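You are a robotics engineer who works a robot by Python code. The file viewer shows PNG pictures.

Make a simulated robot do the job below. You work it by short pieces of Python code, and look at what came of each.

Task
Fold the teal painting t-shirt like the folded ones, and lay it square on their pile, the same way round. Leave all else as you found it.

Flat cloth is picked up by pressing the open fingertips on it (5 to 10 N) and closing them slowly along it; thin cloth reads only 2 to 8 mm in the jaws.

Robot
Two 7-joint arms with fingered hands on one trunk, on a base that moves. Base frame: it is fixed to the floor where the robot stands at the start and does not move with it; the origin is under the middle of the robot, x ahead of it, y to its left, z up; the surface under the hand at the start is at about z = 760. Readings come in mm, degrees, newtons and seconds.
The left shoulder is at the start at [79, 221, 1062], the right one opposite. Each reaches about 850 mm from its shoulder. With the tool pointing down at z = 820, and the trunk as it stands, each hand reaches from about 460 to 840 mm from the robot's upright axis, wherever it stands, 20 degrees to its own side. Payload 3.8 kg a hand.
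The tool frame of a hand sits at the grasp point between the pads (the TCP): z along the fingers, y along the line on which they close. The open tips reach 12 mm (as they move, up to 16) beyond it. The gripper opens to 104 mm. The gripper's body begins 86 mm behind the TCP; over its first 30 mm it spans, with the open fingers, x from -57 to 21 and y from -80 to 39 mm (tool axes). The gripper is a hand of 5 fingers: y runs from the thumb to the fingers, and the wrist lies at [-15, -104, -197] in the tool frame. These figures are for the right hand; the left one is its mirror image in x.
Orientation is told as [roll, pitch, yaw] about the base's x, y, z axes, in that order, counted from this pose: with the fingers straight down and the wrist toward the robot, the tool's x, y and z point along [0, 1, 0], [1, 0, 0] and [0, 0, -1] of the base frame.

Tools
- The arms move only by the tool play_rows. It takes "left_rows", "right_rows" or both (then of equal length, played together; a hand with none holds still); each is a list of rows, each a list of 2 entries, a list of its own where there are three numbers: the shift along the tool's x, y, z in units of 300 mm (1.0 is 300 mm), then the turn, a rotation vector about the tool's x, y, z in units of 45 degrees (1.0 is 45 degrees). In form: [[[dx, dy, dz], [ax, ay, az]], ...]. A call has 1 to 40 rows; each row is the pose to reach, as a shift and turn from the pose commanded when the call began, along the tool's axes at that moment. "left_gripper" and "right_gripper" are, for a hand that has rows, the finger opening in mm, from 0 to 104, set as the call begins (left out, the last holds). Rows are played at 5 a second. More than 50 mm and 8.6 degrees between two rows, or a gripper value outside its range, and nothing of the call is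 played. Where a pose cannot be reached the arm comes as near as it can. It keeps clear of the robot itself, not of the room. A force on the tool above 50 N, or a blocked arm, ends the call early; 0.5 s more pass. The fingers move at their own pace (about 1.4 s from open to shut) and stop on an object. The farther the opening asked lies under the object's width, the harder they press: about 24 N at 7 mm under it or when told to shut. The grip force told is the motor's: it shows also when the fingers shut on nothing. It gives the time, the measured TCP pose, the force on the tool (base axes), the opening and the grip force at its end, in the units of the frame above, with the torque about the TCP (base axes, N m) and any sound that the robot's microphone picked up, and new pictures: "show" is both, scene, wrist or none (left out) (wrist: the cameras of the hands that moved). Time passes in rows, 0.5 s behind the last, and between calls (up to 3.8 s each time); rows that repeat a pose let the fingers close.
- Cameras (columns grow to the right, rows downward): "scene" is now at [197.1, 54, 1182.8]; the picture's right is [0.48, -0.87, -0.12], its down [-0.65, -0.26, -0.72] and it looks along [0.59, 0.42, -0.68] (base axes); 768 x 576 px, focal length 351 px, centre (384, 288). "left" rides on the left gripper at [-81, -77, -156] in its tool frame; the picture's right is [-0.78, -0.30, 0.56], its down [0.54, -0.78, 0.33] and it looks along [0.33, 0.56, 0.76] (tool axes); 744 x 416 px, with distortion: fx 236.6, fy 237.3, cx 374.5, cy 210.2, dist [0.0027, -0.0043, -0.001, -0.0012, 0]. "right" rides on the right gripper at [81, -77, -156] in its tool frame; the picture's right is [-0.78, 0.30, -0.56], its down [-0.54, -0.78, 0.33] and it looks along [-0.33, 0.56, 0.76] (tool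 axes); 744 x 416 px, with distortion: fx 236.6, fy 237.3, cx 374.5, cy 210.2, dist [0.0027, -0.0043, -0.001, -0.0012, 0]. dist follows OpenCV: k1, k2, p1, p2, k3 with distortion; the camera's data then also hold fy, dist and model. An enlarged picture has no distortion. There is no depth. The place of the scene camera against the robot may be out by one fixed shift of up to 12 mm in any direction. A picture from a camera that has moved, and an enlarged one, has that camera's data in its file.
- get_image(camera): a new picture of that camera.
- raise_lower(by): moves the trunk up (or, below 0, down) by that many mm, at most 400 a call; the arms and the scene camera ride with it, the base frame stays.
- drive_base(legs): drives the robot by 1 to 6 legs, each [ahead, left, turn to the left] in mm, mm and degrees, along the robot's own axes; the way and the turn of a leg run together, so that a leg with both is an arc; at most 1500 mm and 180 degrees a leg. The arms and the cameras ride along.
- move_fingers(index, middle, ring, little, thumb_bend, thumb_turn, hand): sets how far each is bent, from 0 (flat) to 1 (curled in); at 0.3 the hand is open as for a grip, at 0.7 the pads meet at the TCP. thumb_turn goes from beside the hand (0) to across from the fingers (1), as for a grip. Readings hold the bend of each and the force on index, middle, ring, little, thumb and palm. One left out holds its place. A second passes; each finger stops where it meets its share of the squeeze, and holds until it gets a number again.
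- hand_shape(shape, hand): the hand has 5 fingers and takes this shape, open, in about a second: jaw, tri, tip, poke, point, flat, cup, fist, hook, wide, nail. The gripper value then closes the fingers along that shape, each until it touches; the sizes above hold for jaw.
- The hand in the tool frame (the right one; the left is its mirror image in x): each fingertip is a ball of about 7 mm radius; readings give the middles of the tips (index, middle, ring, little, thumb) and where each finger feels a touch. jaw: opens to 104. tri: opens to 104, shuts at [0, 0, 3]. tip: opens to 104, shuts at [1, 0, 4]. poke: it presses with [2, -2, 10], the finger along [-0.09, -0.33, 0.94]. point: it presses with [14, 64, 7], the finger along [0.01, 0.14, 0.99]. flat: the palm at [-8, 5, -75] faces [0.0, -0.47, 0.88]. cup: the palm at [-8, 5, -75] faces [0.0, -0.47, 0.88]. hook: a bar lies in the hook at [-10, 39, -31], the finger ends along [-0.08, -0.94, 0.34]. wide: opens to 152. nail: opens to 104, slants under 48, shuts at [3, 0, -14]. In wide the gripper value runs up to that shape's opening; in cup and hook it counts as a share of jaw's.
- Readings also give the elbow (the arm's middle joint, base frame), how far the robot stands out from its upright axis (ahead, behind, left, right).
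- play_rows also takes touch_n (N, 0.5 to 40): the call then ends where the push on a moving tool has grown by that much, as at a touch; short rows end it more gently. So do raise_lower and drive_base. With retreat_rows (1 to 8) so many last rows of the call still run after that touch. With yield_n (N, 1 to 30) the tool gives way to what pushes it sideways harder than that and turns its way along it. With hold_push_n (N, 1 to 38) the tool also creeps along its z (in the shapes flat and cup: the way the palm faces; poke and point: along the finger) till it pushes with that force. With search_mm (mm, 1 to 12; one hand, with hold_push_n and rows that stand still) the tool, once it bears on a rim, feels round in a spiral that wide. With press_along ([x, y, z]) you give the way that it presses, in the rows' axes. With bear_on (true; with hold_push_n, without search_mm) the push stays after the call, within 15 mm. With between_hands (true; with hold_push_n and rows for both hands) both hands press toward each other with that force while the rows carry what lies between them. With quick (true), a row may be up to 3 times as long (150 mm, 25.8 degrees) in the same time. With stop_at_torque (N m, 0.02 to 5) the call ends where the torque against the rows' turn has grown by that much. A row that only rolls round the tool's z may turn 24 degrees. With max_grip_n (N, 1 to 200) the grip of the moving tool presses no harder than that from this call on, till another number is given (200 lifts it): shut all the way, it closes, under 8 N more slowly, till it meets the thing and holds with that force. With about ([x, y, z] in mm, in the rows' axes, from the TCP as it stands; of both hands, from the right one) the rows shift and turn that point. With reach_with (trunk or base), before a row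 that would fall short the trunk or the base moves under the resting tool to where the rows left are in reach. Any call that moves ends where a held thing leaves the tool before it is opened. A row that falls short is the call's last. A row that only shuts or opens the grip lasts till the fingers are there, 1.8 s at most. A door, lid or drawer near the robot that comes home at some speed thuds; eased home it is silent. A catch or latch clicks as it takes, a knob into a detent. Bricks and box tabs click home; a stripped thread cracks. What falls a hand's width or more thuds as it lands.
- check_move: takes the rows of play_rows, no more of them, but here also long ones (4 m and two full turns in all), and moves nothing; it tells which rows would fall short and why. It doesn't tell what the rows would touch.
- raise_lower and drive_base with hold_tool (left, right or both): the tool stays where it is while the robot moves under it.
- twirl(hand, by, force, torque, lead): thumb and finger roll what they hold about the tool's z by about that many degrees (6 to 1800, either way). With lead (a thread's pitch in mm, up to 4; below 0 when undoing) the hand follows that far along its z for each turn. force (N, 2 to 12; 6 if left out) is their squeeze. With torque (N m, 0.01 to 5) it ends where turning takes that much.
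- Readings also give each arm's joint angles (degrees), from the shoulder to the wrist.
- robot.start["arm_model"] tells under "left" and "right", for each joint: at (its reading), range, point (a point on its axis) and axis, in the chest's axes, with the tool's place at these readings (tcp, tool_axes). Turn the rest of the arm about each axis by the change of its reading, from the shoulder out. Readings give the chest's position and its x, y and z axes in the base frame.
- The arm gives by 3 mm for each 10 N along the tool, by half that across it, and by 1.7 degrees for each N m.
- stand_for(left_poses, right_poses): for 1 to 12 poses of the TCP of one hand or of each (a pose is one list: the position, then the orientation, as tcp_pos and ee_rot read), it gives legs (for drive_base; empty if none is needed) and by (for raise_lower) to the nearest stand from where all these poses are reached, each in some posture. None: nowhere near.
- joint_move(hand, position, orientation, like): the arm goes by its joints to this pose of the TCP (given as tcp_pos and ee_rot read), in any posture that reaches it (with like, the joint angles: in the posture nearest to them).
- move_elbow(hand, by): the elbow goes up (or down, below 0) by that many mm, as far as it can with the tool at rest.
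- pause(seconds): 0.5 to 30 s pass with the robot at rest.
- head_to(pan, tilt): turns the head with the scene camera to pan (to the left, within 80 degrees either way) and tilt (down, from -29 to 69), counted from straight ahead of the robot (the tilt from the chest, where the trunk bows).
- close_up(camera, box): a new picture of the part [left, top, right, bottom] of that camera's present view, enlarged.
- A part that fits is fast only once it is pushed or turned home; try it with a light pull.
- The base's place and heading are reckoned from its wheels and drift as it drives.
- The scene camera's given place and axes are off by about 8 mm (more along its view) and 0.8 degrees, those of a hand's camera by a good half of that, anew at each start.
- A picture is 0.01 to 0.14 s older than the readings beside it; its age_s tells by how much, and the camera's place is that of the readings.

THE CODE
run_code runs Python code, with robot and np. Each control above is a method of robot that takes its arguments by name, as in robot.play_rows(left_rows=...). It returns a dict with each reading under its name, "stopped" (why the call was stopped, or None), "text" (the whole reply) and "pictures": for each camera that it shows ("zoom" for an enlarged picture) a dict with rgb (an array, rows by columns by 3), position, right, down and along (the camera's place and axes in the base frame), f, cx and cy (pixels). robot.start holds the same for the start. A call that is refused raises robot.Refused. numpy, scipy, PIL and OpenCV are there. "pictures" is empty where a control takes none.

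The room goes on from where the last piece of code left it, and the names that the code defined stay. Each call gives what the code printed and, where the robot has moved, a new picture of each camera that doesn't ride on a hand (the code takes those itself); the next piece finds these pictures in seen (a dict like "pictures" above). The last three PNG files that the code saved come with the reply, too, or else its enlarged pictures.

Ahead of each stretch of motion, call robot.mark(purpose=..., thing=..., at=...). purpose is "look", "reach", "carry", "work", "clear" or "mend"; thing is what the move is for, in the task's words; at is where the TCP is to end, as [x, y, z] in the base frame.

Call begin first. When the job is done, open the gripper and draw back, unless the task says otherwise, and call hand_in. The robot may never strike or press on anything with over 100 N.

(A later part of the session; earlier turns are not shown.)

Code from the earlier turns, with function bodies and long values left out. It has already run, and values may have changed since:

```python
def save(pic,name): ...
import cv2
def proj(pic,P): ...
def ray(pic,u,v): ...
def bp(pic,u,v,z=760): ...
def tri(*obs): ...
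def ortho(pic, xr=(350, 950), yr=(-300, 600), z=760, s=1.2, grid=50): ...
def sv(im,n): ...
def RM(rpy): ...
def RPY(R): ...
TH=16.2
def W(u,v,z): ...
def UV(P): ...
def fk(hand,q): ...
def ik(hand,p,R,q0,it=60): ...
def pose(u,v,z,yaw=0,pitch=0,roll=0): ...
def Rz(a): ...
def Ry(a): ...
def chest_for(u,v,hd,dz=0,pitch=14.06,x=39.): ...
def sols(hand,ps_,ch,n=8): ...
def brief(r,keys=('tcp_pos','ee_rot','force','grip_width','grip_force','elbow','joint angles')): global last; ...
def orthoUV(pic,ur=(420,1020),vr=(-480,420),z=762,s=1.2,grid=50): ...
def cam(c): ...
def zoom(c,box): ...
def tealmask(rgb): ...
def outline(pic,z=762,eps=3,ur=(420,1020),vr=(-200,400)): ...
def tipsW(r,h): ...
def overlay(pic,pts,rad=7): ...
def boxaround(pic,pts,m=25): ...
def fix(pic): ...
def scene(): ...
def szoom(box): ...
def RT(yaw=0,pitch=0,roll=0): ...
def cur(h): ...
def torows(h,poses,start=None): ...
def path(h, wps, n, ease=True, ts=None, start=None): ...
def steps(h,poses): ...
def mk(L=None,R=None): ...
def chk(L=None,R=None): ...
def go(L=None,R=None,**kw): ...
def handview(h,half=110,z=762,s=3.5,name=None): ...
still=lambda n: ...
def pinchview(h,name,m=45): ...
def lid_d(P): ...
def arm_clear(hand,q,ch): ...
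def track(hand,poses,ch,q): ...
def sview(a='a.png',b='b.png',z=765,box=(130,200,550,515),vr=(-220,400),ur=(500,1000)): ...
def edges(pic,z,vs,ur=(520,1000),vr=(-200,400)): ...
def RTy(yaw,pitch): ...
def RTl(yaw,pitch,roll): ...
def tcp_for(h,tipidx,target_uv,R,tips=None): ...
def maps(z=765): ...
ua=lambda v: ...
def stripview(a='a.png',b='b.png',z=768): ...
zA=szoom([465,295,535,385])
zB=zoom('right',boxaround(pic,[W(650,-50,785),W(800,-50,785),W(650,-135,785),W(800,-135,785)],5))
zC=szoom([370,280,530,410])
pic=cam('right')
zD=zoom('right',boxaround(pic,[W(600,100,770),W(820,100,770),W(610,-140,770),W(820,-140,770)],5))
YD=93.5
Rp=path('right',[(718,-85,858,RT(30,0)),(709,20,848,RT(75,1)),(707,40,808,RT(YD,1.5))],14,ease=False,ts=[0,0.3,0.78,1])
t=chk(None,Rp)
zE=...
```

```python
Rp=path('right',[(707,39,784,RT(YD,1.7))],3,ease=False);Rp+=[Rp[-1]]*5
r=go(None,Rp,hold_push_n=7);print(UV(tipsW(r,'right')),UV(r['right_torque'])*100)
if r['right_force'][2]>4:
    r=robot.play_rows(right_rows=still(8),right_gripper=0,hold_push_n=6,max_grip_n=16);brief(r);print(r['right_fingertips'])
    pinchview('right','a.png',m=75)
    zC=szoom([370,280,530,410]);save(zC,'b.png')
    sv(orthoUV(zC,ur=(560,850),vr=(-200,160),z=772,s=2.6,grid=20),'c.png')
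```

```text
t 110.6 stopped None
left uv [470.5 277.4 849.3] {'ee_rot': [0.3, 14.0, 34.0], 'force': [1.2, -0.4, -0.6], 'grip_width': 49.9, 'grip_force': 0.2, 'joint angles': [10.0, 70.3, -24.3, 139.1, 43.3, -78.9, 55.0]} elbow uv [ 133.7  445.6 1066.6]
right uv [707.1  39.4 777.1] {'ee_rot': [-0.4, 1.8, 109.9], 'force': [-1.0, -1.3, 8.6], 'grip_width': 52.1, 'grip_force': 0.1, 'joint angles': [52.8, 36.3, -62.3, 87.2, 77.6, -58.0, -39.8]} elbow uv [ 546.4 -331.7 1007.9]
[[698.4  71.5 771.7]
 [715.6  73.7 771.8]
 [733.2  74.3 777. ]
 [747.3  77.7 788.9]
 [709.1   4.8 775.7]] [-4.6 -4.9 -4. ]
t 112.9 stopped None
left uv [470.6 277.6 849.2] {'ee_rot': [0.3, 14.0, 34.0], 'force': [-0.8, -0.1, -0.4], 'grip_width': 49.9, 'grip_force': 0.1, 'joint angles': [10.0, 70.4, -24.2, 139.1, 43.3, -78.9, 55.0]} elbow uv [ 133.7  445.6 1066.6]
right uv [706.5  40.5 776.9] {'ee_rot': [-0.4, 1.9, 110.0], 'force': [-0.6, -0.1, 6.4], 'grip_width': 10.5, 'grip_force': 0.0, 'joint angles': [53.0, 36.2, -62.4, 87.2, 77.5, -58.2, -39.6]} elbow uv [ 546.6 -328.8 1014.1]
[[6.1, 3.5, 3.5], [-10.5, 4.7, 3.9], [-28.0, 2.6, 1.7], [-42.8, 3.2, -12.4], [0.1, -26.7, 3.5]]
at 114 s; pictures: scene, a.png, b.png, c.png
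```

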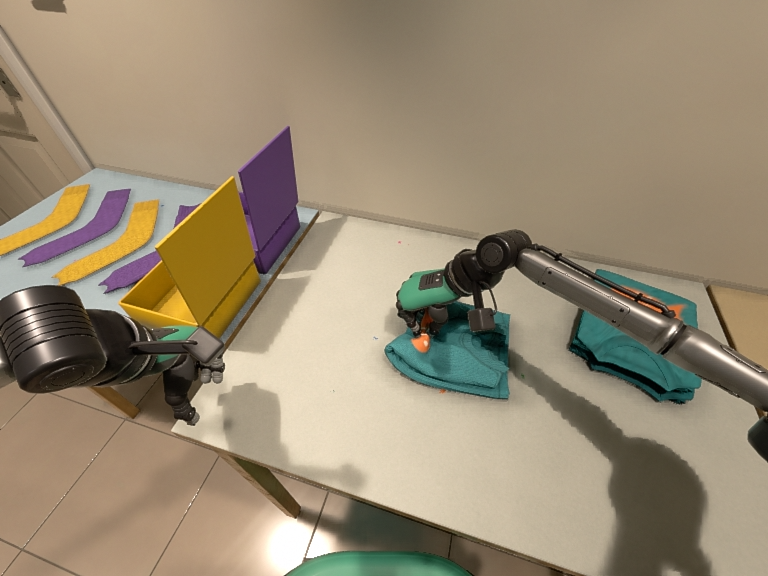

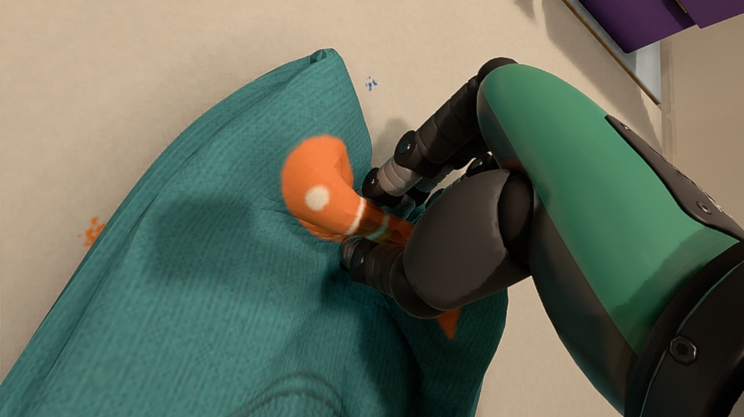

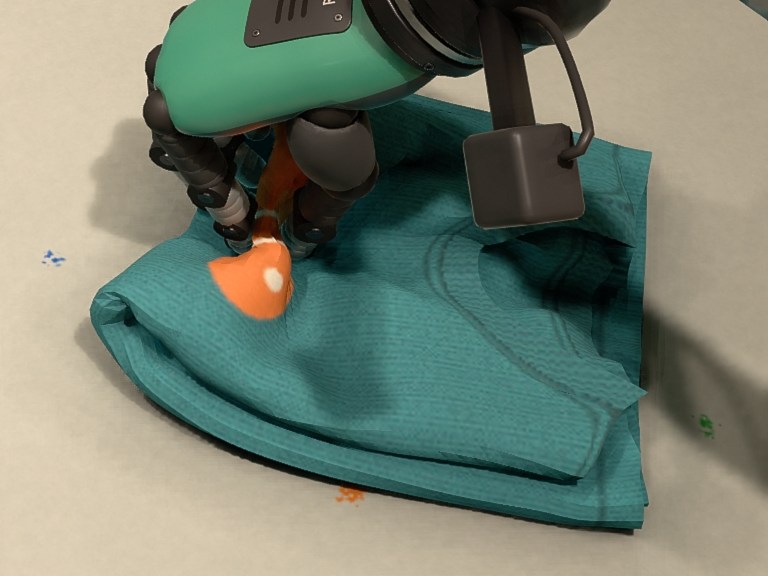

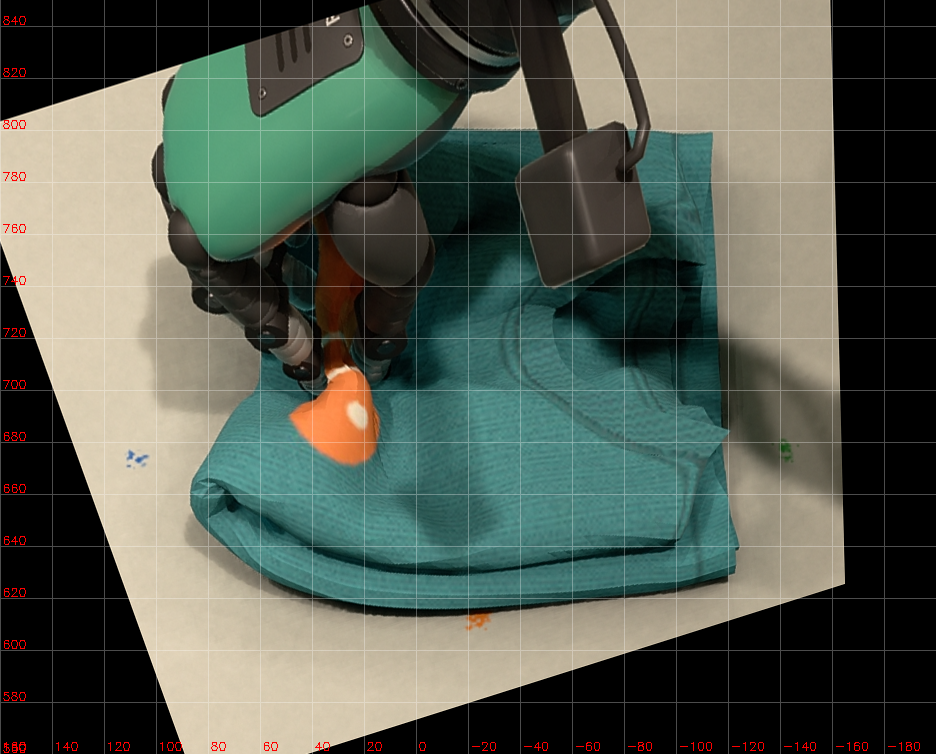

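```python
r=robot.play_rows(right_rows=still(5),right_gripper=0,hold_push_n=3,max_grip_n=20);brief(r);print(r['right_fingertips'],r['right_bend'])
pinchview('right','a.png',m=60)
zC=szoom([370,280,530,410]);save(zC,'b.png')
sv(orthoUV(zC,ur=(560,850),vr=(-200,160),z=768,s=2.6,grid=20),'c.png')
```

```text
t 115.4 stopped None
left uv [470.9 277.5 849.3] {'ee_rot': [0.3, 14.0, 34.0], 'force': [-0.1, -0.4, -0.1], 'grip_width': 49.9, 'grip_force': 0.1, 'joint angles': [10.0, 70.4, -24.2, 139.1, 43.3, -78.9, 55.0]} elbow uv [ 133.7  445.6 1066.6]
right uv [707.3  39.5 779.7] {'ee_rot': [-0.4, 2.0, 110.0], 'force': [1.1, -1.3, 2.8], 'grip_width': 0.2, 'grip_force': 20.2, 'joint angles': [53.0, 36.4, -62.3, 87.5, 77.6, -58.4, -39.6]} elbow uv [ 547.4 -329.7 1011. ]
[[5.7, -0.2, 3.5], [-7.9, 0.1, 3.6], [-27.7, 1.3, 0.2], [-43.0, 1.1, -11.6], [0.9, -19.3, 3.4]] [0.71, 0.71, 0.72, 0.72, 0.62, 1.0]
at 115 s; pictures: scene, a.png, b.png, c.png
```

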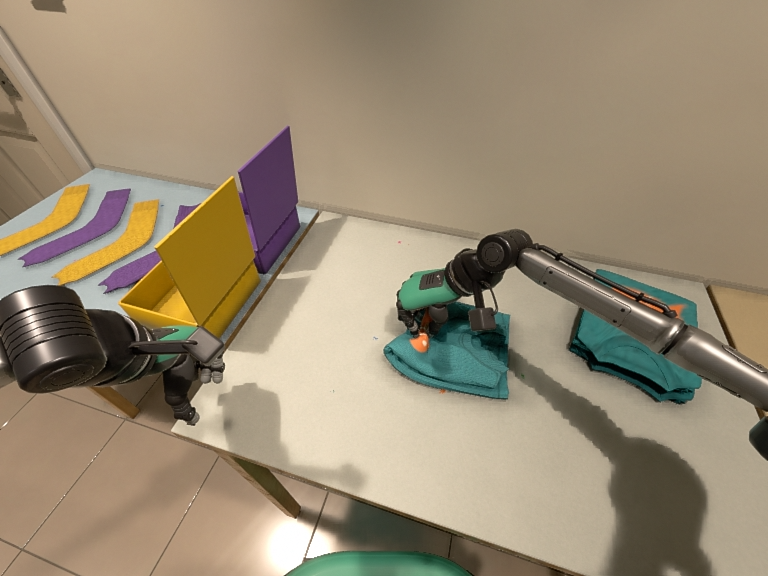

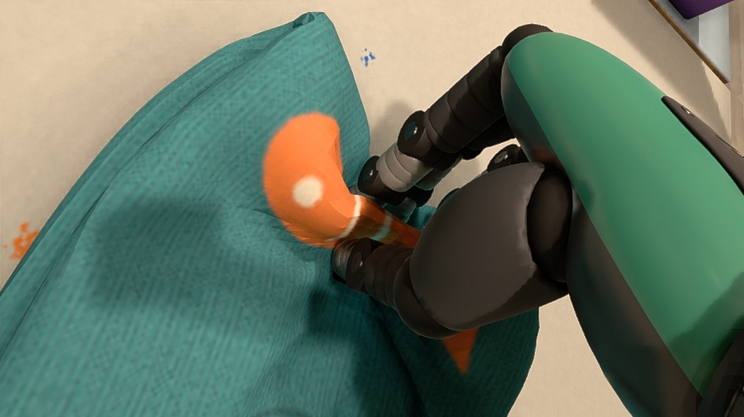

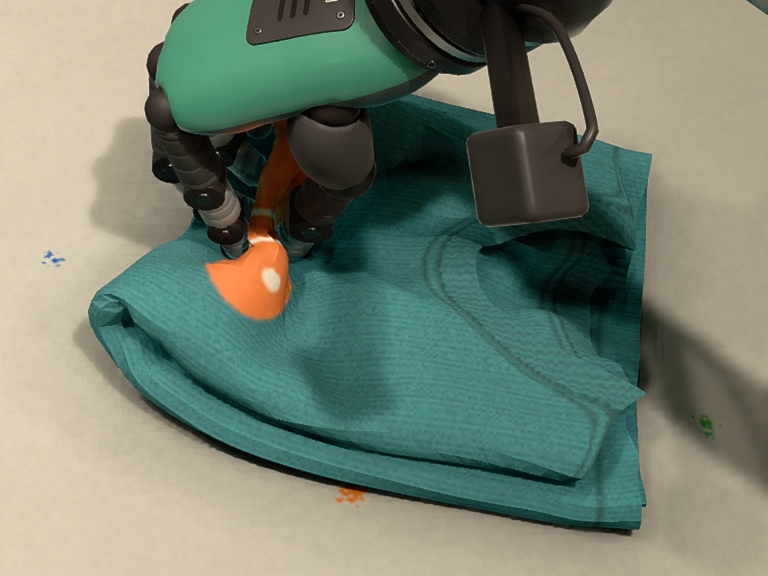

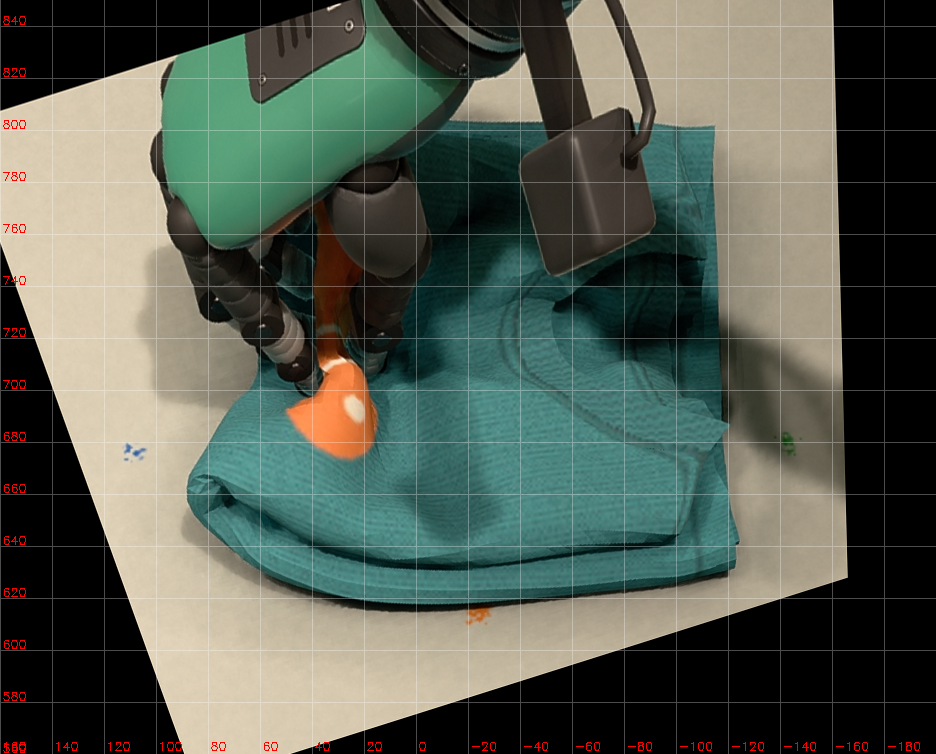

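```python
robot.mark(purpose='carry',thing='folded teal t-shirt, onto the pile',at=list(W(876,-340,820)))
Rp=path('right',[(708,30,825,RT(YD,-12)),(710,0,905,RT(YD,-36)),(714,-35,965,RT(84,-48)),(728,-62,985,RT(55,-50)),(735,-80,985,RT(20,-50))],26,ts=[0,0.16,0.38,0.56,0.77,1])
t=chk(None,Rp)
ch=(np.array(last['chest position']),np.array(last['chest axes']).T)
o,q=track('right',Rp,ch,last['right_joint angles']);print(o[8],o[16],o[-1])
if 'every row' in t:
    r=go(None,Rp)
    sc=scene();save(szoom(boxaround(sc,[W(735,-80,1000),W(735,-80,800),W(735,40,900),W(735,-200,900)],25)),'a.png');save(cam('right'),'b.png');save(cam('left'),'c.png')
```

```text
R steps (np.float64(21.0), np.float64(7.1))
every row is in reach
right fingertips at the last pose, as now bent (base frame): [[727.0, 133.0, 982.0], [736.0, 122.0, 981.0], [745.0, 105.0, 984.0], [747.0, 88.0, 993.0], [720.0, 121.0, 966.0]]
(0, 0, 465, array([ 500., -405., 1009.]), [37.0, 49.0, -41.0, 97.0, 113.0, -50.0, -66.0]) (0, 0, 550, array([ 416., -487., 1041.]), [2.0, 64.0, -10.0, 120.0, 136.0, -20.0, -76.0]) (0, 0, 460, array([ 419., -477., 1026.]), [6.0, 62.0, -29.0, 140.0, 148.0, 54.0, -97.0])
t 121.1 stopped None
left uv [471.1 277.6 849.1] {'ee_rot': [0.3, 14.0, 34.0], 'force': [0.1, 0.1, -0.4], 'grip_width': 49.9, 'grip_force': 0.1, 'joint angles': [10.0, 70.2, -24.4, 138.9, 43.1, -78.8, 54.9]} elbow uv [ 133.7  445.6 1066.6]
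right uv [733.5 -81.6 983.7] {'ee_rot': [0.2, -49.5, 36.1], 'force': [0.1, 0.2, -0.5], 'grip_width': 0.2, 'grip_force': 20.2, 'joint angles': [6.0, 62.7, -29.2, 139.9, 147.7, 53.7, -97.3]} elbow uv [ 416.6 -479.7 1029.3]
at 122 s; pictures: scene, a.png, b.png, c.png
```

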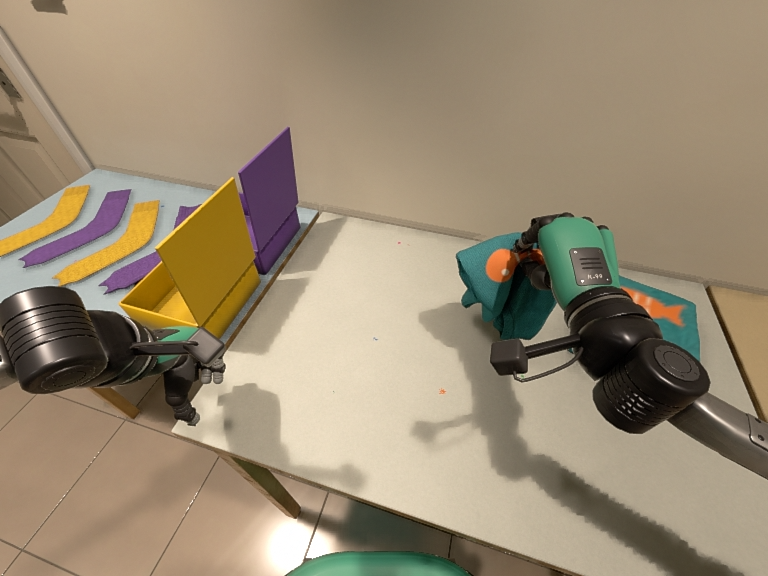

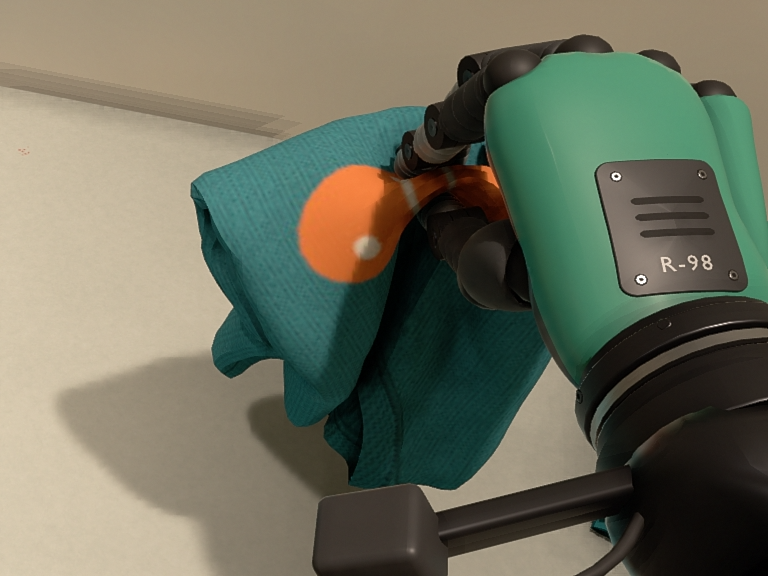

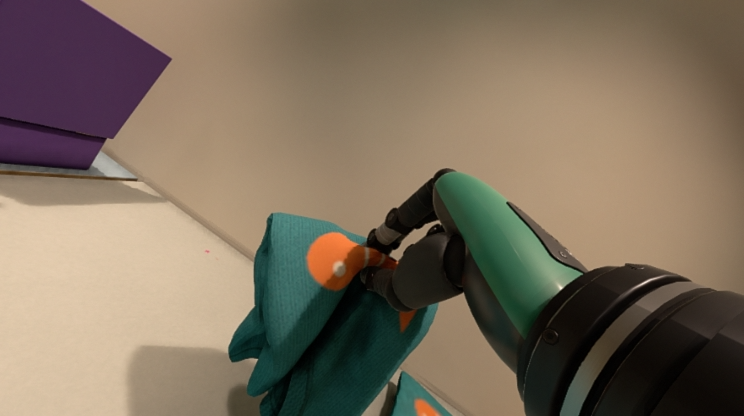

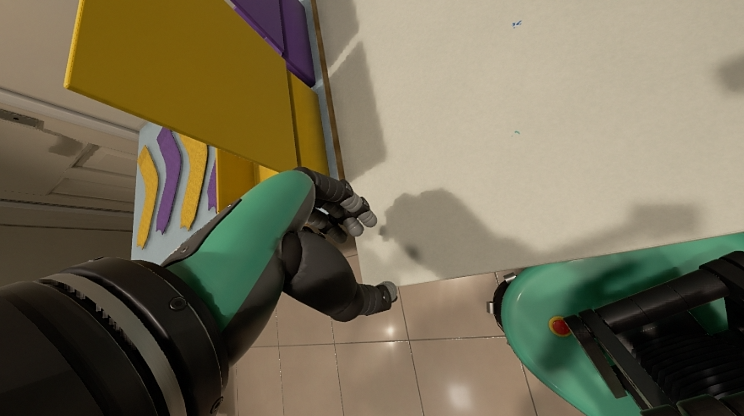

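```python
dP=np.array([np.cos(np.radians(-14.3)),np.sin(np.radians(-14.3))]);H0=np.array([723.5,-300.9]);YP=-14.3
def PA(a,z,pitch,lat=0,yaw=YP,roll=0):
    q=H0+a*dP+lat*np.array([-dP[1],dP[0]]);return (q[0],q[1],z,RT(yaw,pitch,roll))
cpu=UV(last['chest position']);print(cpu,last['robot x, y, heading'])
def afterturn(d,fw=0,lf=0):
    c=np.array([*last['robot x, y, heading'][:2],0]);hd=last['robot x, y, heading'][2];Rr=Rz(d);sh=Rz(hd+d/2)@np.array([fw,lf,0])
    p_,R=cur('right');cp=np.array(last['chest position']);C=np.array(last['chest axes']).T
    return (c+sh+Rr@(p_-c),Rr@R),(c+sh+Rr@(cp-c),Rr@C)
for d,fw in((-20,0),(-30,0),(-30,-40),(-24,-30)):
    st_,ch2=afterturn(d,fw)
    print(d,fw,UV(st_[0]),RPY(st_[1])[2]-TH)
    Rp=path('right',[PA(-50,950,-50),PA(0,935,-48),PA(70,880,-35),PA(115,842,-18),PA(158,822,0)],25,start=st_)
    o,q=track('right',Rp,ch2,last['right_joint angles'])
    for i in(3,7,12,16,20,24):print('   ',o[i])
```

```text
[ 213.8  -44.4 1180.2] [214.8, 12.5, 33.8]
-20 0 [ 690.4 -258.7  983.7] -0.09999999999999076
    (0, 0, 548, array([ 248., -502.,  998.]), [2.0, 56.0, -32.0, 139.0, 137.0, 66.0, -98.0])
    (0, 0, 552, array([ 260., -491.,  985.]), [6.0, 52.0, -33.0, 132.0, 139.0, 63.0, -98.0])
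    (0, 0, 572, array([ 315., -468.,  973.]), [21.0, 46.0, -35.0, 113.0, 159.0, 56.0, -108.0])
    (8, 3, 566, array([ 344., -244.,  901.]), [20.0, -6.0, 4.0, 97.0, 161.0, 52.0, -169.0])
    (11, 5, 548, array([ 409., -250.,  933.]), [35.0, -6.0, 6.0, 80.0, 161.0, 62.0, -169.0])
    (13, 5, 543, array([ 456., -258.,  973.]), [47.0, -5.0, 9.0, 63.0, 161.0, 66.0, -169.0])
-30 0 [ 646.5 -338.9  983.7] -10.099999999999984
    (0, 0, 559, array([ 202., -476.,  965.]), [11.0, 47.0, -40.0, 135.0, 139.0, 60.0, -105.0])
    (0, 0, 552, array([ 238., -455.,  949.]), [18.0, 40.0, -42.0, 124.0, 141.0, 56.0, -107.0])
    (0, 0, 573, array([ 300., -439.,  954.]), [32.0, 33.0, -44.0, 104.0, 160.0, 52.0, -116.0])
    (6, 2, 568, array([ 342., -248.,  917.]), [27.0, -10.0, -4.0, 87.0, 161.0, 50.0, -169.0])
    (9, 4, 553, array([ 405., -257.,  961.]), [42.0, -11.0, -0.0, 67.0, 161.0, 58.0, -169.0])
    (10, 3, 556, array([ 454., -272., 1019.]), [58.0, -11.0, 5.0, 44.0, 161.0, 58.0, -169.0])
-30 -40 [ 606.5 -340.7  983.7] -10.099999999999984
    (0, 0, 572, array([ 174., -478.,  966.]), [14.0, 46.0, -39.0, 133.0, 142.0, 58.0, -106.0])
    (0, 0, 548, array([ 218., -446.,  944.]), [22.0, 36.0, -43.0, 119.0, 141.0, 56.0, -108.0])
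    (0, 0, 570, array([ 284., -427.,  955.]), [36.0, 29.0, -44.0, 97.0, 158.0, 50.0, -115.0])
    (3, 1, 574, array([ 330., -253.,  934.]), [33.0, -11.0, -3.0, 77.0, 161.0, 45.0, -169.0])
    (5, 2, 563, array([ 398., -267.,  996.]), [52.0, -11.0, 3.0, 51.0, 161.0, 51.0, -169.0])
    (6, 1, 585, array([ 444., -295., 1086.]), [73.0, -9.0, 11.0, 18.0, 161.0, 47.0, -169.0])
-24 -30 [ 644.6 -294.6  983.7] -4.099999999999985
    (0, 0, 551, array([ 217., -479.,  967.]), [11.0, 47.0, -37.0, 132.0, 139.0, 62.0, -103.0])
    (0, 0, 554, array([ 251., -463.,  958.]), [19.0, 42.0, -38.0, 120.0, 143.0, 57.0, -104.0])
    (0, 0, 574, array([ 294., -407.,  932.]), [25.0, 28.0, -29.0, 101.0, 161.0, 50.0, -126.0])
    (5, 2, 569, array([ 345., -251.,  922.]), [30.0, -8.0, 2.0, 84.0, 161.0, 50.0, -169.0])
    (8, 3, 555, array([ 406., -260.,  968.]), [45.0, -8.0, 5.0, 64.0, 161.0, 57.0, -169.0])
    (9, 3, 560, array([ 454., -276., 1029.]), [61.0, -6.0, 9.0, 39.0, 161.0, 57.0, -169.0])
at 122 s; pictures: none, as the robot has not moved
```

```python
for d,fw,lf,pe in((-20,0,0,-30),(-20,0,-60,-30),(-14,0,-70,-28),(-17,-20,-80,-25),(-17,-20,-80,-15),(-10,-30,-100,-20)):
    st_,ch2=afterturn(d,fw,lf)
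    print(d,fw,lf,pe,UV(st_[0]),round(RPY(st_[1])[2]-TH),UV(ch2[0]))
    Rp=path('right',[PA(-50,950,-50),PA(0,935,-48),PA(70,880,-42),PA(115,842,-35 if pe<-22 else -28),PA(158,826,pe)],25,start=st_)
    o,q=track('right',Rp,ch2,last['right_joint angles'])
    for i in(4,12,18,24):print('   ',o[i])
```

```text
-20 0 0 -30 [ 690.4 -258.7  983.7] 0 [ 214.8  -46.  1180.2]
    (0, 0, 547, array([ 247., -501.,  996.]), [2.0, 56.0, -33.0, 139.0, 137.0, 66.0, -98.0])
    (0, 0, 562, array([ 288., -476.,  973.]), [14.0, 48.0, -34.0, 120.0, 145.0, 57.0, -100.0])
    (0, 0, 584, array([ 336., -450.,  963.]), [25.0, 41.0, -38.0, 100.0, 156.0, 49.0, -105.0])
    (3, 1, 594, array([ 362., -309.,  910.]), [25.0, 7.0, -6.0, 83.0, 161.0, 37.0, -151.0])
-20 0 -60 -30 [ 698.3 -318.1  983.7] 0 [ 222.7 -105.5 1180.2]
    (0, 0, 558, array([ 267., -523.,  957.]), [6.0, 45.0, -41.0, 139.0, 132.0, 70.0, -105.0])
    (0, 0, 562, array([ 309., -498.,  943.]), [16.0, 38.0, -40.0, 121.0, 140.0, 63.0, -105.0])
    (0, 0, 584, array([ 351., -476.,  943.]), [25.0, 33.0, -40.0, 102.0, 151.0, 55.0, -108.0])
    (0, 0, 601, array([ 391., -446.,  945.]), [33.0, 26.0, -37.0, 86.0, 161.0, 49.0, -118.0])
-14 0 -70 -28 [ 722.6 -276.1  983.7] 6 [ 227.4 -114.3 1180.2]
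    (9, 1, 555, array([ 306., -544.,  974.]), [3.0, 50.0, -39.0, 141.0, 130.0, 73.0, -101.0])
    (0, 0, 559, array([ 328., -524.,  959.]), [10.0, 45.0, -36.0, 128.0, 137.0, 70.0, -101.0])
    (0, 0, 583, array([ 366., -501.,  951.]), [19.0, 40.0, -37.0, 109.0, 149.0, 60.0, -103.0])
    (0, 0, 601, array([ 391., -435.,  924.]), [23.0, 24.0, -22.0, 93.0, 161.0, 51.0, -127.0])
-17 -20 -80 -25 [ 693.6 -315.4  983.7] 3 [ 207.6 -127.9 1180.2]
    (0, 0, 565, array([ 280., -538.,  954.]), [8.0, 44.0, -41.0, 138.0, 132.0, 72.0, -106.0])
    (0, 0, 561, array([ 317., -508.,  939.]), [17.0, 37.0, -40.0, 120.0, 138.0, 66.0, -105.0])
    (0, 0, 584, array([ 358., -486.,  940.]), [26.0, 32.0, -39.0, 100.0, 149.0, 57.0, -107.0])
    (0, 0, 602, array([ 386., -400.,  921.]), [29.0, 12.0, -18.0, 84.0, 161.0, 50.0, -138.0])
-17 -20 -80 -15 [ 693.6 -315.4  983.7] 3 [ 207.6 -127.9 1180.2]
    (0, 0, 562, array([ 280., -534.,  951.]), [8.0, 43.0, -41.0, 137.0, 131.0, 72.0, -106.0])
    (0, 0, 564, array([ 322., -505.,  939.]), [18.0, 36.0, -40.0, 117.0, 139.0, 64.0, -105.0])
    (0, 0, 588, array([ 370., -474.,  940.]), [28.0, 29.0, -35.0, 98.0, 161.0, 59.0, -118.0])
    (0, 0, 607, array([ 402., -323.,  927.]), [32.0, -5.0, 1.0, 80.0, 161.0, 56.0, -163.0])
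-10 -30 -100 -20 [ 712.2 -276.1  983.7] 10 [ 206.9 -149.3 1180.2]
    (1, 0, 567, array([ 320., -562.,  965.]), [5.0, 48.0, -39.0, 141.0, 132.0, 75.0, -104.0])
    (0, 0, 559, array([ 341., -534.,  946.]), [11.0, 41.0, -37.0, 126.0, 135.0, 73.0, -103.0])
    (0, 0, 583, array([ 381., -514.,  947.]), [21.0, 37.0, -35.0, 107.0, 154.0, 64.0, -107.0])
    (0, 0, 604, array([ 396., -379.,  909.]), [24.0, 7.0, -5.0, 89.0, 161.0, 56.0, -149.0])
at 122 s; pictures: none, as the robot has not moved
```

```python
r=robot.drive_base(legs=[[-22,-65,-20]]);brief(r);print(r['robot x, y, heading'],UV(r['chest position']))
sc=scene();c=UV(last['right_tcp_pos'])
zA=szoom(boxaround(sc,[W(c[0],c[1],1000),W(c[0]-60,c[1]+120,800),W(960,-260,800),W(900,-450,800),W(700,-420,760)],15));save(zA,'a.png');pr3=cam('right');save(pr3,'b.png')
sv(orthoUV(zA,ur=(660,1000),vr=(-500,-160),z=793,s=2.5,grid=20),'c.png')
```

```text
t 124.1 stopped None
left uv [555.1 100.8 847.7] {'ee_rot': [0.3, 14.1, 13.7], 'force': [0.5, 0.3, 0.0], 'grip_width': 49.9, 'grip_force': 0.2, 'joint angles': [10.0, 70.2, -24.4, 138.9, 43.1, -78.8, 54.9]} elbow uv [ 295.8  372.8 1068.2]
right uv [ 676.6 -326.2  985.3] {'ee_rot': [0.0, -49.6, 15.9], 'force': [-0.2, -0.1, -0.5], 'grip_width': 0.2, 'grip_force': 20.1, 'joint angles': [6.0, 62.7, -29.2, 139.9, 147.7, 53.6, -97.2]} elbow uv [ 242.2 -590.2 1026.5]
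[223.0, -53.2, 13.4] [ 201.3 -111.9 1179.8]
at 125 s; pictures: scene, a.png, b.png, c.png
```

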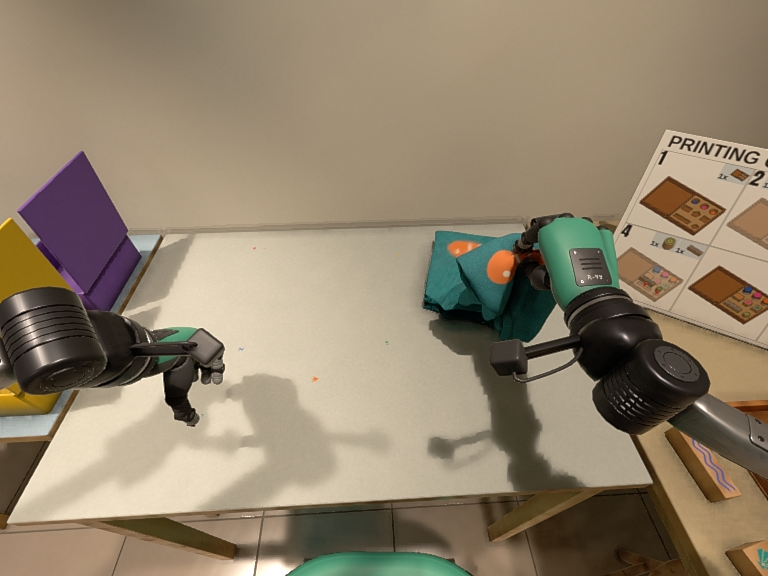

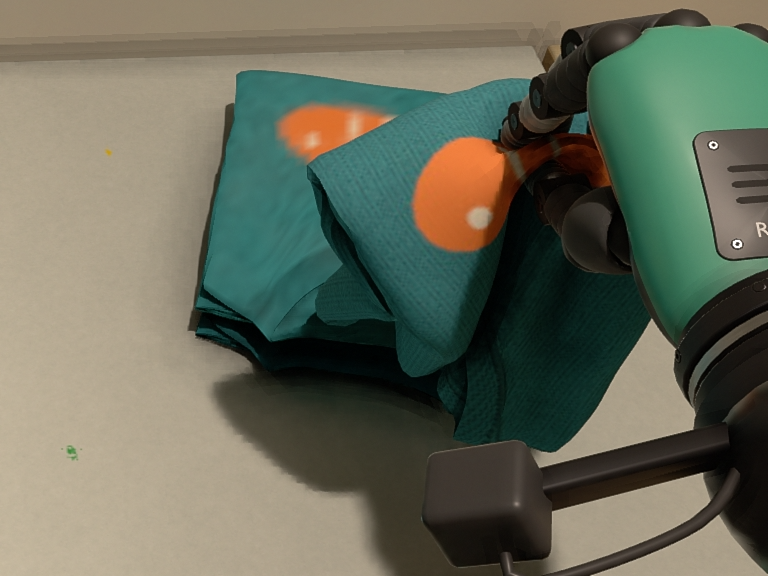

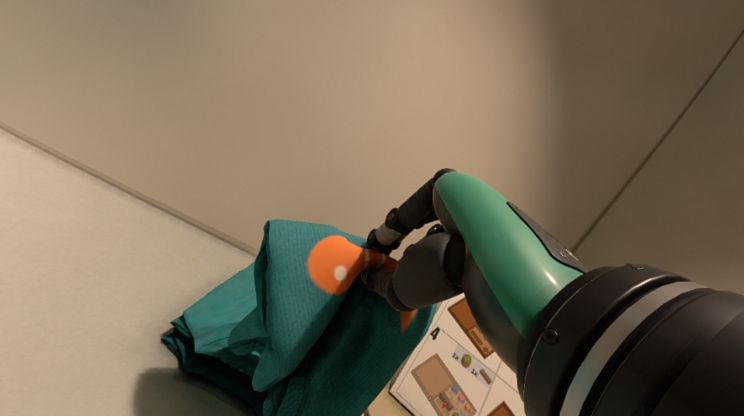

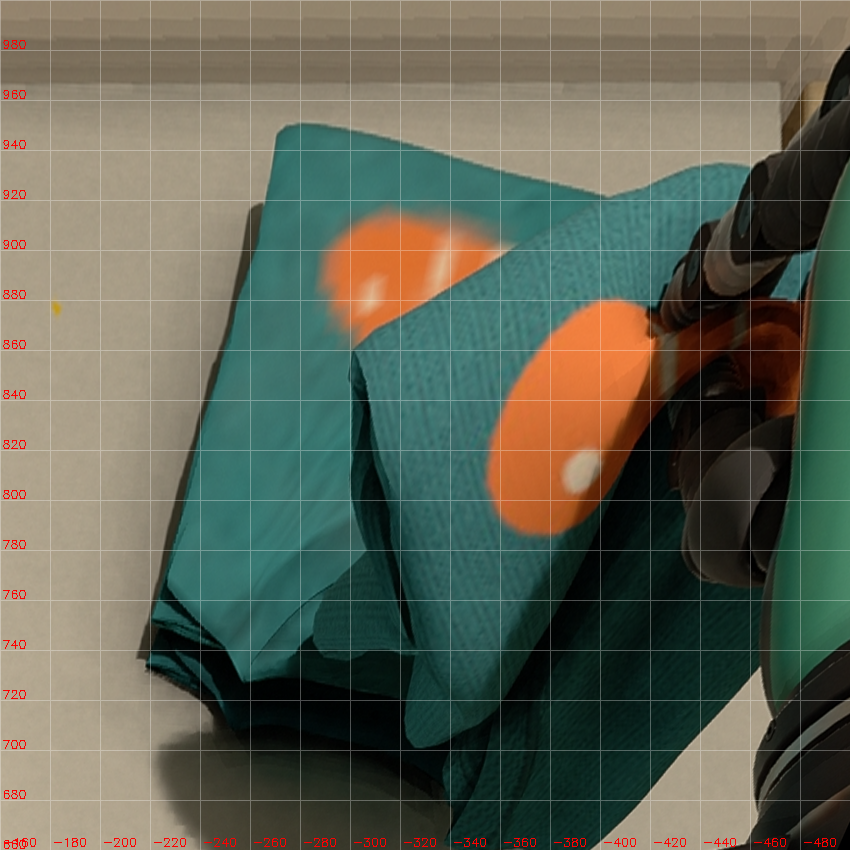

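```python
H0=np.array([723.5,-306.]);nP=np.array([-dP[1],dP[0]])
def AL(P): q=UV(P);return np.array([(q[:2]-H0)@dP,(q[:2]-H0)@nP,q[2]])
print('tcp',AL(last['right_tcp_pos']))
for k,(a,b) in {'left shoulder':((412,376),(257,391)),'hem left':((318,315),(232,355)),'fold left':((309,165),(269,220)),'eye':((479,217),(341,273)),'pile corner':((195,333),(161,338)),'pile shoulder':((204,288),(184,314))}.items():
    P,e=tri((zA,*a),(pr3,*b));print(k,AL(P),np.round(e,1))
for z in(820,835): print([AL(bp(zA,*a,z)).round().tolist() for a in((455,437),(550,450),(440,385))])
```

```text
tcp [-40.5 -31.2 985.3]
left shoulder [-58.2 -16.4 849.1] [3.3 3.3]
hem left [ 46.6  18.8 760.8] [3.9 3.9]
fold left [-50.2  49.  961.6] [2.6 2.6]
eye [-77.  -13.5 970.2] [1.5 1.5]
pile corner [ 17.9  87.7 762.8] [3.4 3.4]
pile shoulder [ 28.4  85.8 790.3] [3.7 3.7]
[[-69.0, -39.0, 820.0], [-68.0, -83.0, 820.0], [-40.0, -33.0, 820.0]]
[[-80.0, -36.0, 835.0], [-79.0, -77.0, 835.0], [-52.0, -29.0, 835.0]]
at 125 s; pictures: none, as the robot has not moved
```

```python
Rp=path('right',[PA(-46,942,-50),PA(-10,917,-48),PA(45,888,-44),PA(100,854,-38),PA(130,836,-34),PA(153,828,-30)],26)
t=chk(None,Rp)
ch=(np.array(last['chest position']),np.array(last['chest axes']).T)
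o,q=track('right',Rp,ch,last['right_joint angles']);print(o[5],o[16],o[-1])
def pileview(a='a.png',b='b.png',z=810):
    sc=scene();zz=szoom(boxaround(sc,[W(680,-200,760),W(660,-430,760),W(970,-240,830),W(930,-460,830)],12));save(zz,a)
    im=orthoUV(zz,ur=(660,1000),vr=(-500,-160),z=z,s=2.5,grid=20)
    pts=np.array([H0+x*dP+y*nP for x,y in((-8,50),(18,88),(211,88),(211,-88),(18,-88),(-8,-50))])
    cv2.polylines(im,[np.c_[(-160-pts[:,1])*2.5,(1000-pts[:,0])*2.5].astype(np.int32)],True,(255,255,0),1);sv(im,b);return zz
if 'every row' in t:
    r=go(None,Rp);print(AL(r['right_tcp_pos']))
    zz=pileview();save(cam('right'),'c.png')
```

```text
R steps (np.float64(16.5), np.float64(2.5))
every row is in reach
right fingertips at the last pose, as now bent (base frame): [[935.0, -83.0, 824.0], [939.0, -96.0, 824.0], [936.0, -117.0, 827.0], [931.0, -132.0, 838.0], [921.0, -94.0, 815.0]]
(0, 0, 558, array([ 260., -515.,  946.]), [10.0, 41.0, -42.0, 133.0, 132.0, 69.0, -105.0]) (0, 0, 579, array([ 323., -483.,  940.]), [24.0, 33.0, -41.0, 105.0, 145.0, 57.0, -105.0]) (0, 0, 605, array([ 382., -440.,  948.]), [36.0, 23.0, -36.0, 81.0, 161.0, 48.0, -119.0])
t 130.3 stopped None
left uv [554.  100.3 849.6] {'ee_rot': [0.4, 14.0, 13.7], 'force': [-0.1, -1.0, 0.3], 'grip_width': 49.9, 'grip_force': 0.0, 'joint angles': [10.0, 70.2, -24.4, 138.9, 43.1, -78.8, 54.9]} elbow uv [ 295.8  372.8 1068.2]
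right uv [ 871.  -342.4  828.5] {'ee_rot': [0.3, -29.8, 1.7], 'force': [-2.9, -1.0, 7.2], 'grip_width': 0.2, 'grip_force': 20.0, 'joint angles': [39.0, 25.8, -41.7, 80.9, 163.0, 49.0, -114.9]} elbow uv [ 388.5 -453.   957.2]
[151.9   1.2 828.5]
at 130 s; pictures: scene, a.png, b.png, c.png
```

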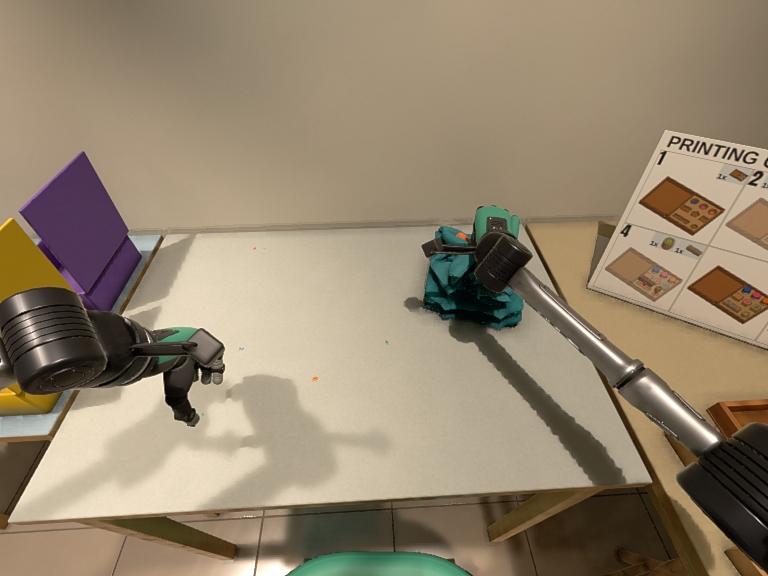

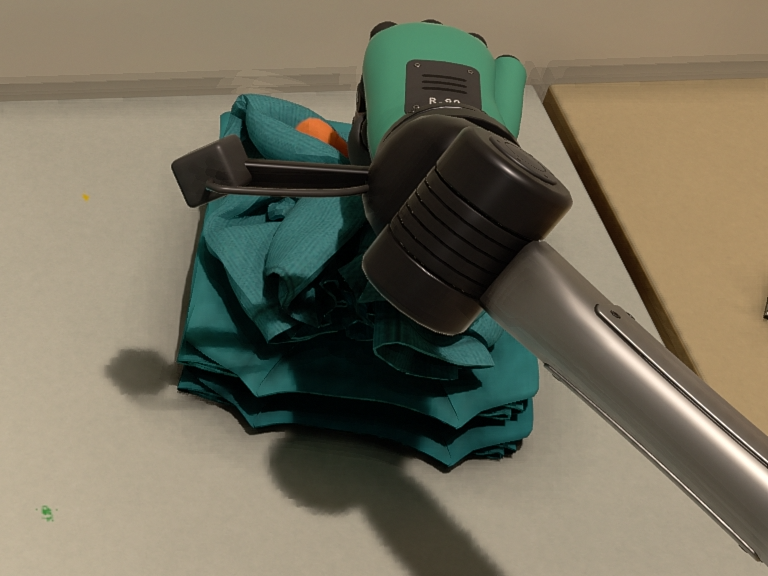

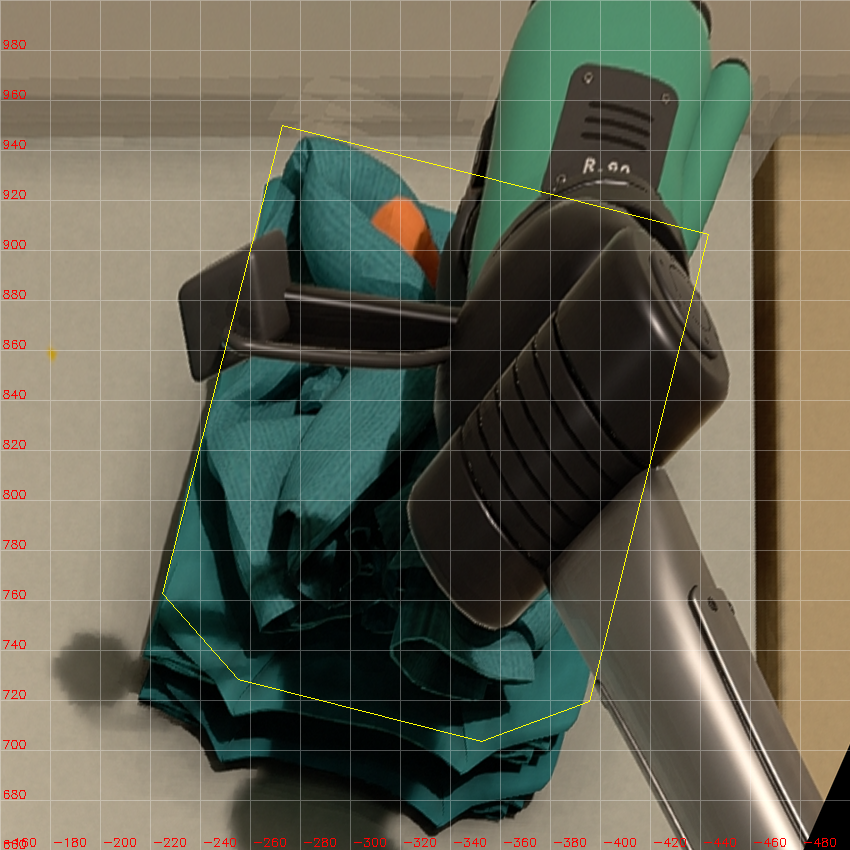

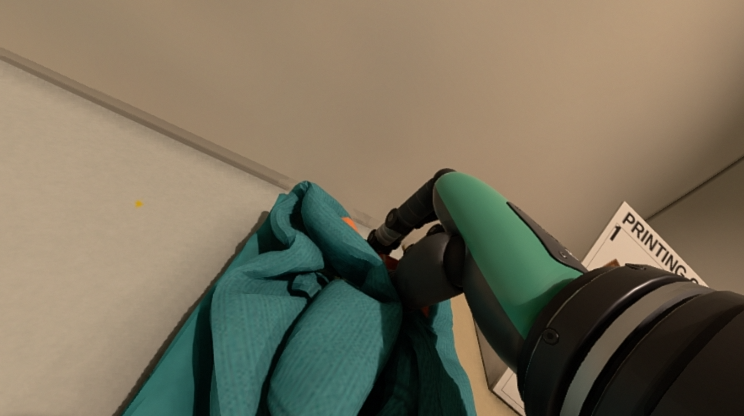

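```python
robot.mark(purpose='clear',thing='folded teal t-shirt on the pile',at=list(W(*PA(90,930,-42)[:3])))
Rp=path('right',[PA(166,842,-31),PA(160,868,-34),PA(125,910,-39),PA(90,935,-42)],10,ts=[0,0.25,0.5,0.78,1])
t=chk(None,Rp)
if 'every row' in t:
    r=go(None,Rp,right_gripper=50,max_grip_n=200);print(AL(r['right_tcp_pos']))
    zz=pileview();save(cam('right'),'c.png')
```

```text
R steps (np.float64(25.7), np.float64(2.2))
every row is in reach
right fingertips at the last pose, as now bent (base frame): [[873.0, -86.0, 930.0], [877.0, -99.0, 931.0], [873.0, -120.0, 933.0], [867.0, -135.0, 943.0], [861.0, -97.0, 919.0]]
t 133.4 stopped None
left uv [555.5  99.7 848.9] {'ee_rot': [0.4, 14.1, 13.7], 'force': [0.7, 0.3, 0.1], 'grip_width': 49.9, 'grip_force': 0.0, 'joint angles': [10.0, 70.2, -24.4, 138.9, 43.1, -78.8, 54.9]} elbow uv [ 295.8  372.8 1068.2]
right uv [ 810.8 -332.2  931.7] {'ee_rot': [-0.2, -42.2, 2.0], 'force': [-0.8, -0.5, 0.5], 'grip_width': 50.4, 'grip_force': 0.1, 'joint angles': [30.3, 34.5, -39.2, 108.5, 153.4, 60.0, -112.3]} elbow uv [ 345.4 -489.7  953.1]
[ 91.1  -3.8 931.7]
at 133 s; pictures: scene, a.png, b.png, c.png
```

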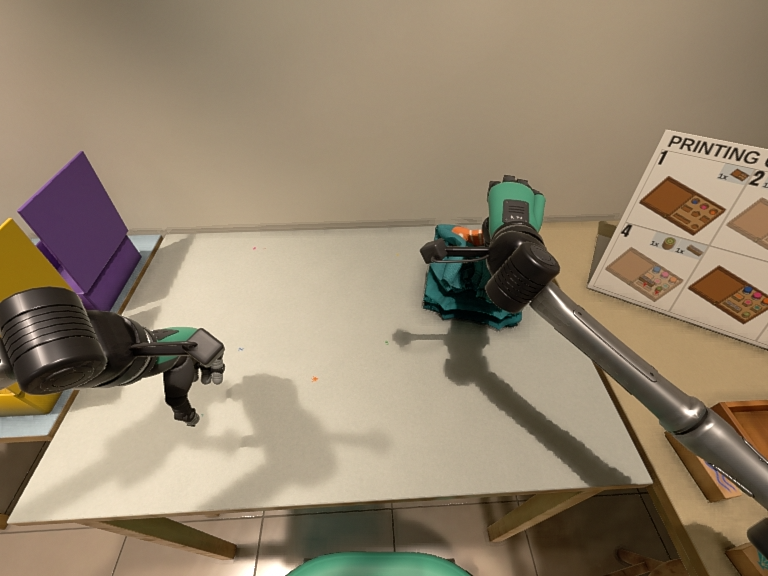

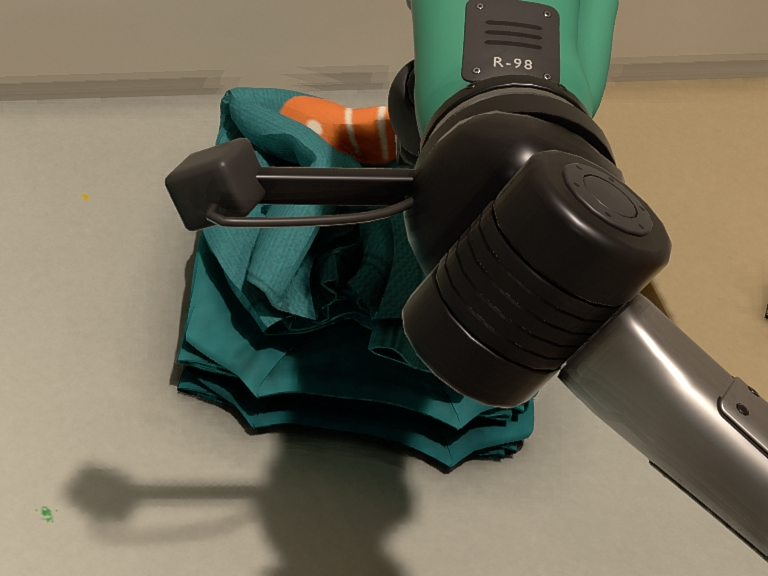

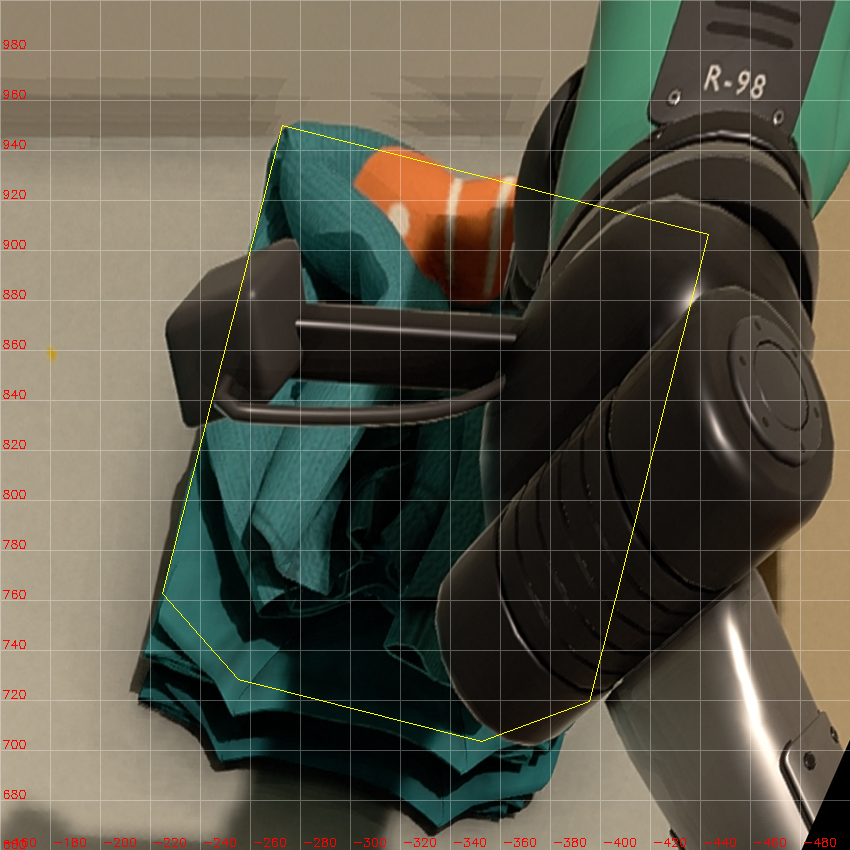

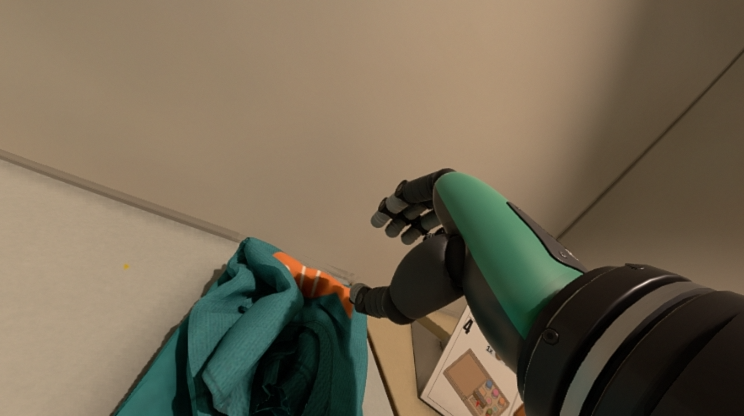

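```python
sc=scene()
print('sign',UV(bp(sc,587,287,760)),UV(bp(sc,767,343,760)),[UV(bp(sc,668,130,z)).round() for z in(950,1000,1050)])
print('table right edge',UV(bp(sc,528,225,760)),UV(bp(sc,651,484,760)))
print('right leg',UV(bp(sc,492,537,0)),'stool',UV(bp(sc,620,555,0)))
ch=(np.array(last['chest position']),np.array(last['chest axes']).T)
for tp in(PA(40,-0+930,0,-70,yaw=YP+60),PA(40,930,0,-70,yaw=YP+90),PA(60,815,0,0,yaw=YP+90),PA(180,815,0,0,yaw=YP+90)):
    o,q=track('right',[(W(*tp[:3]),tp[3])],ch,[45,40,-50,100,60,-65,0]);cp,C=ch;pp,RR,pts,_=fk('right',q);print(o,UV(C@pts[5]+cp))
```

```text
sign [ 798.7 -563.   760. ] [ 652.8 -825.1  760. ] [array([1076., -780.,  950.]), array([ 968., -685., 1000.]), array([ 861., -589., 1050.])]
table right edge [1002.  -507.3  760. ] [ 443.9 -495.5  760. ]
right leg [ 470.5 -461.5    0. ] stool [ 410.1 -826.1    0. ]
[(0, 0, 717, array([ 374., -564., 1061.]), [53.0, 52.0, -39.0, 92.0, 80.0, -70.0, -25.0])] [ 682.8 -468.9 1127.3]
[(0, 0, 717, array([ 413., -537., 1068.]), [61.0, 45.0, -42.0, 75.0, 93.0, -85.0, -60.0])] [ 733.6 -488.6 1127.4]
[(0, 0, 716, array([ 446., -475., 1035.]), [60.0, 30.0, -48.0, 57.0, 87.0, -73.0, -68.0])] [ 770.4 -425.7 1012.2]
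[(65, 3, 683, array([ 501., -401., 1089.]), [75.0, 14.0, -48.0, 20.0, 85.0, -76.0, -86.0])] [ 821.8 -434.6 1021.8]
at 133 s; pictures: none, as the robot has not moved
```

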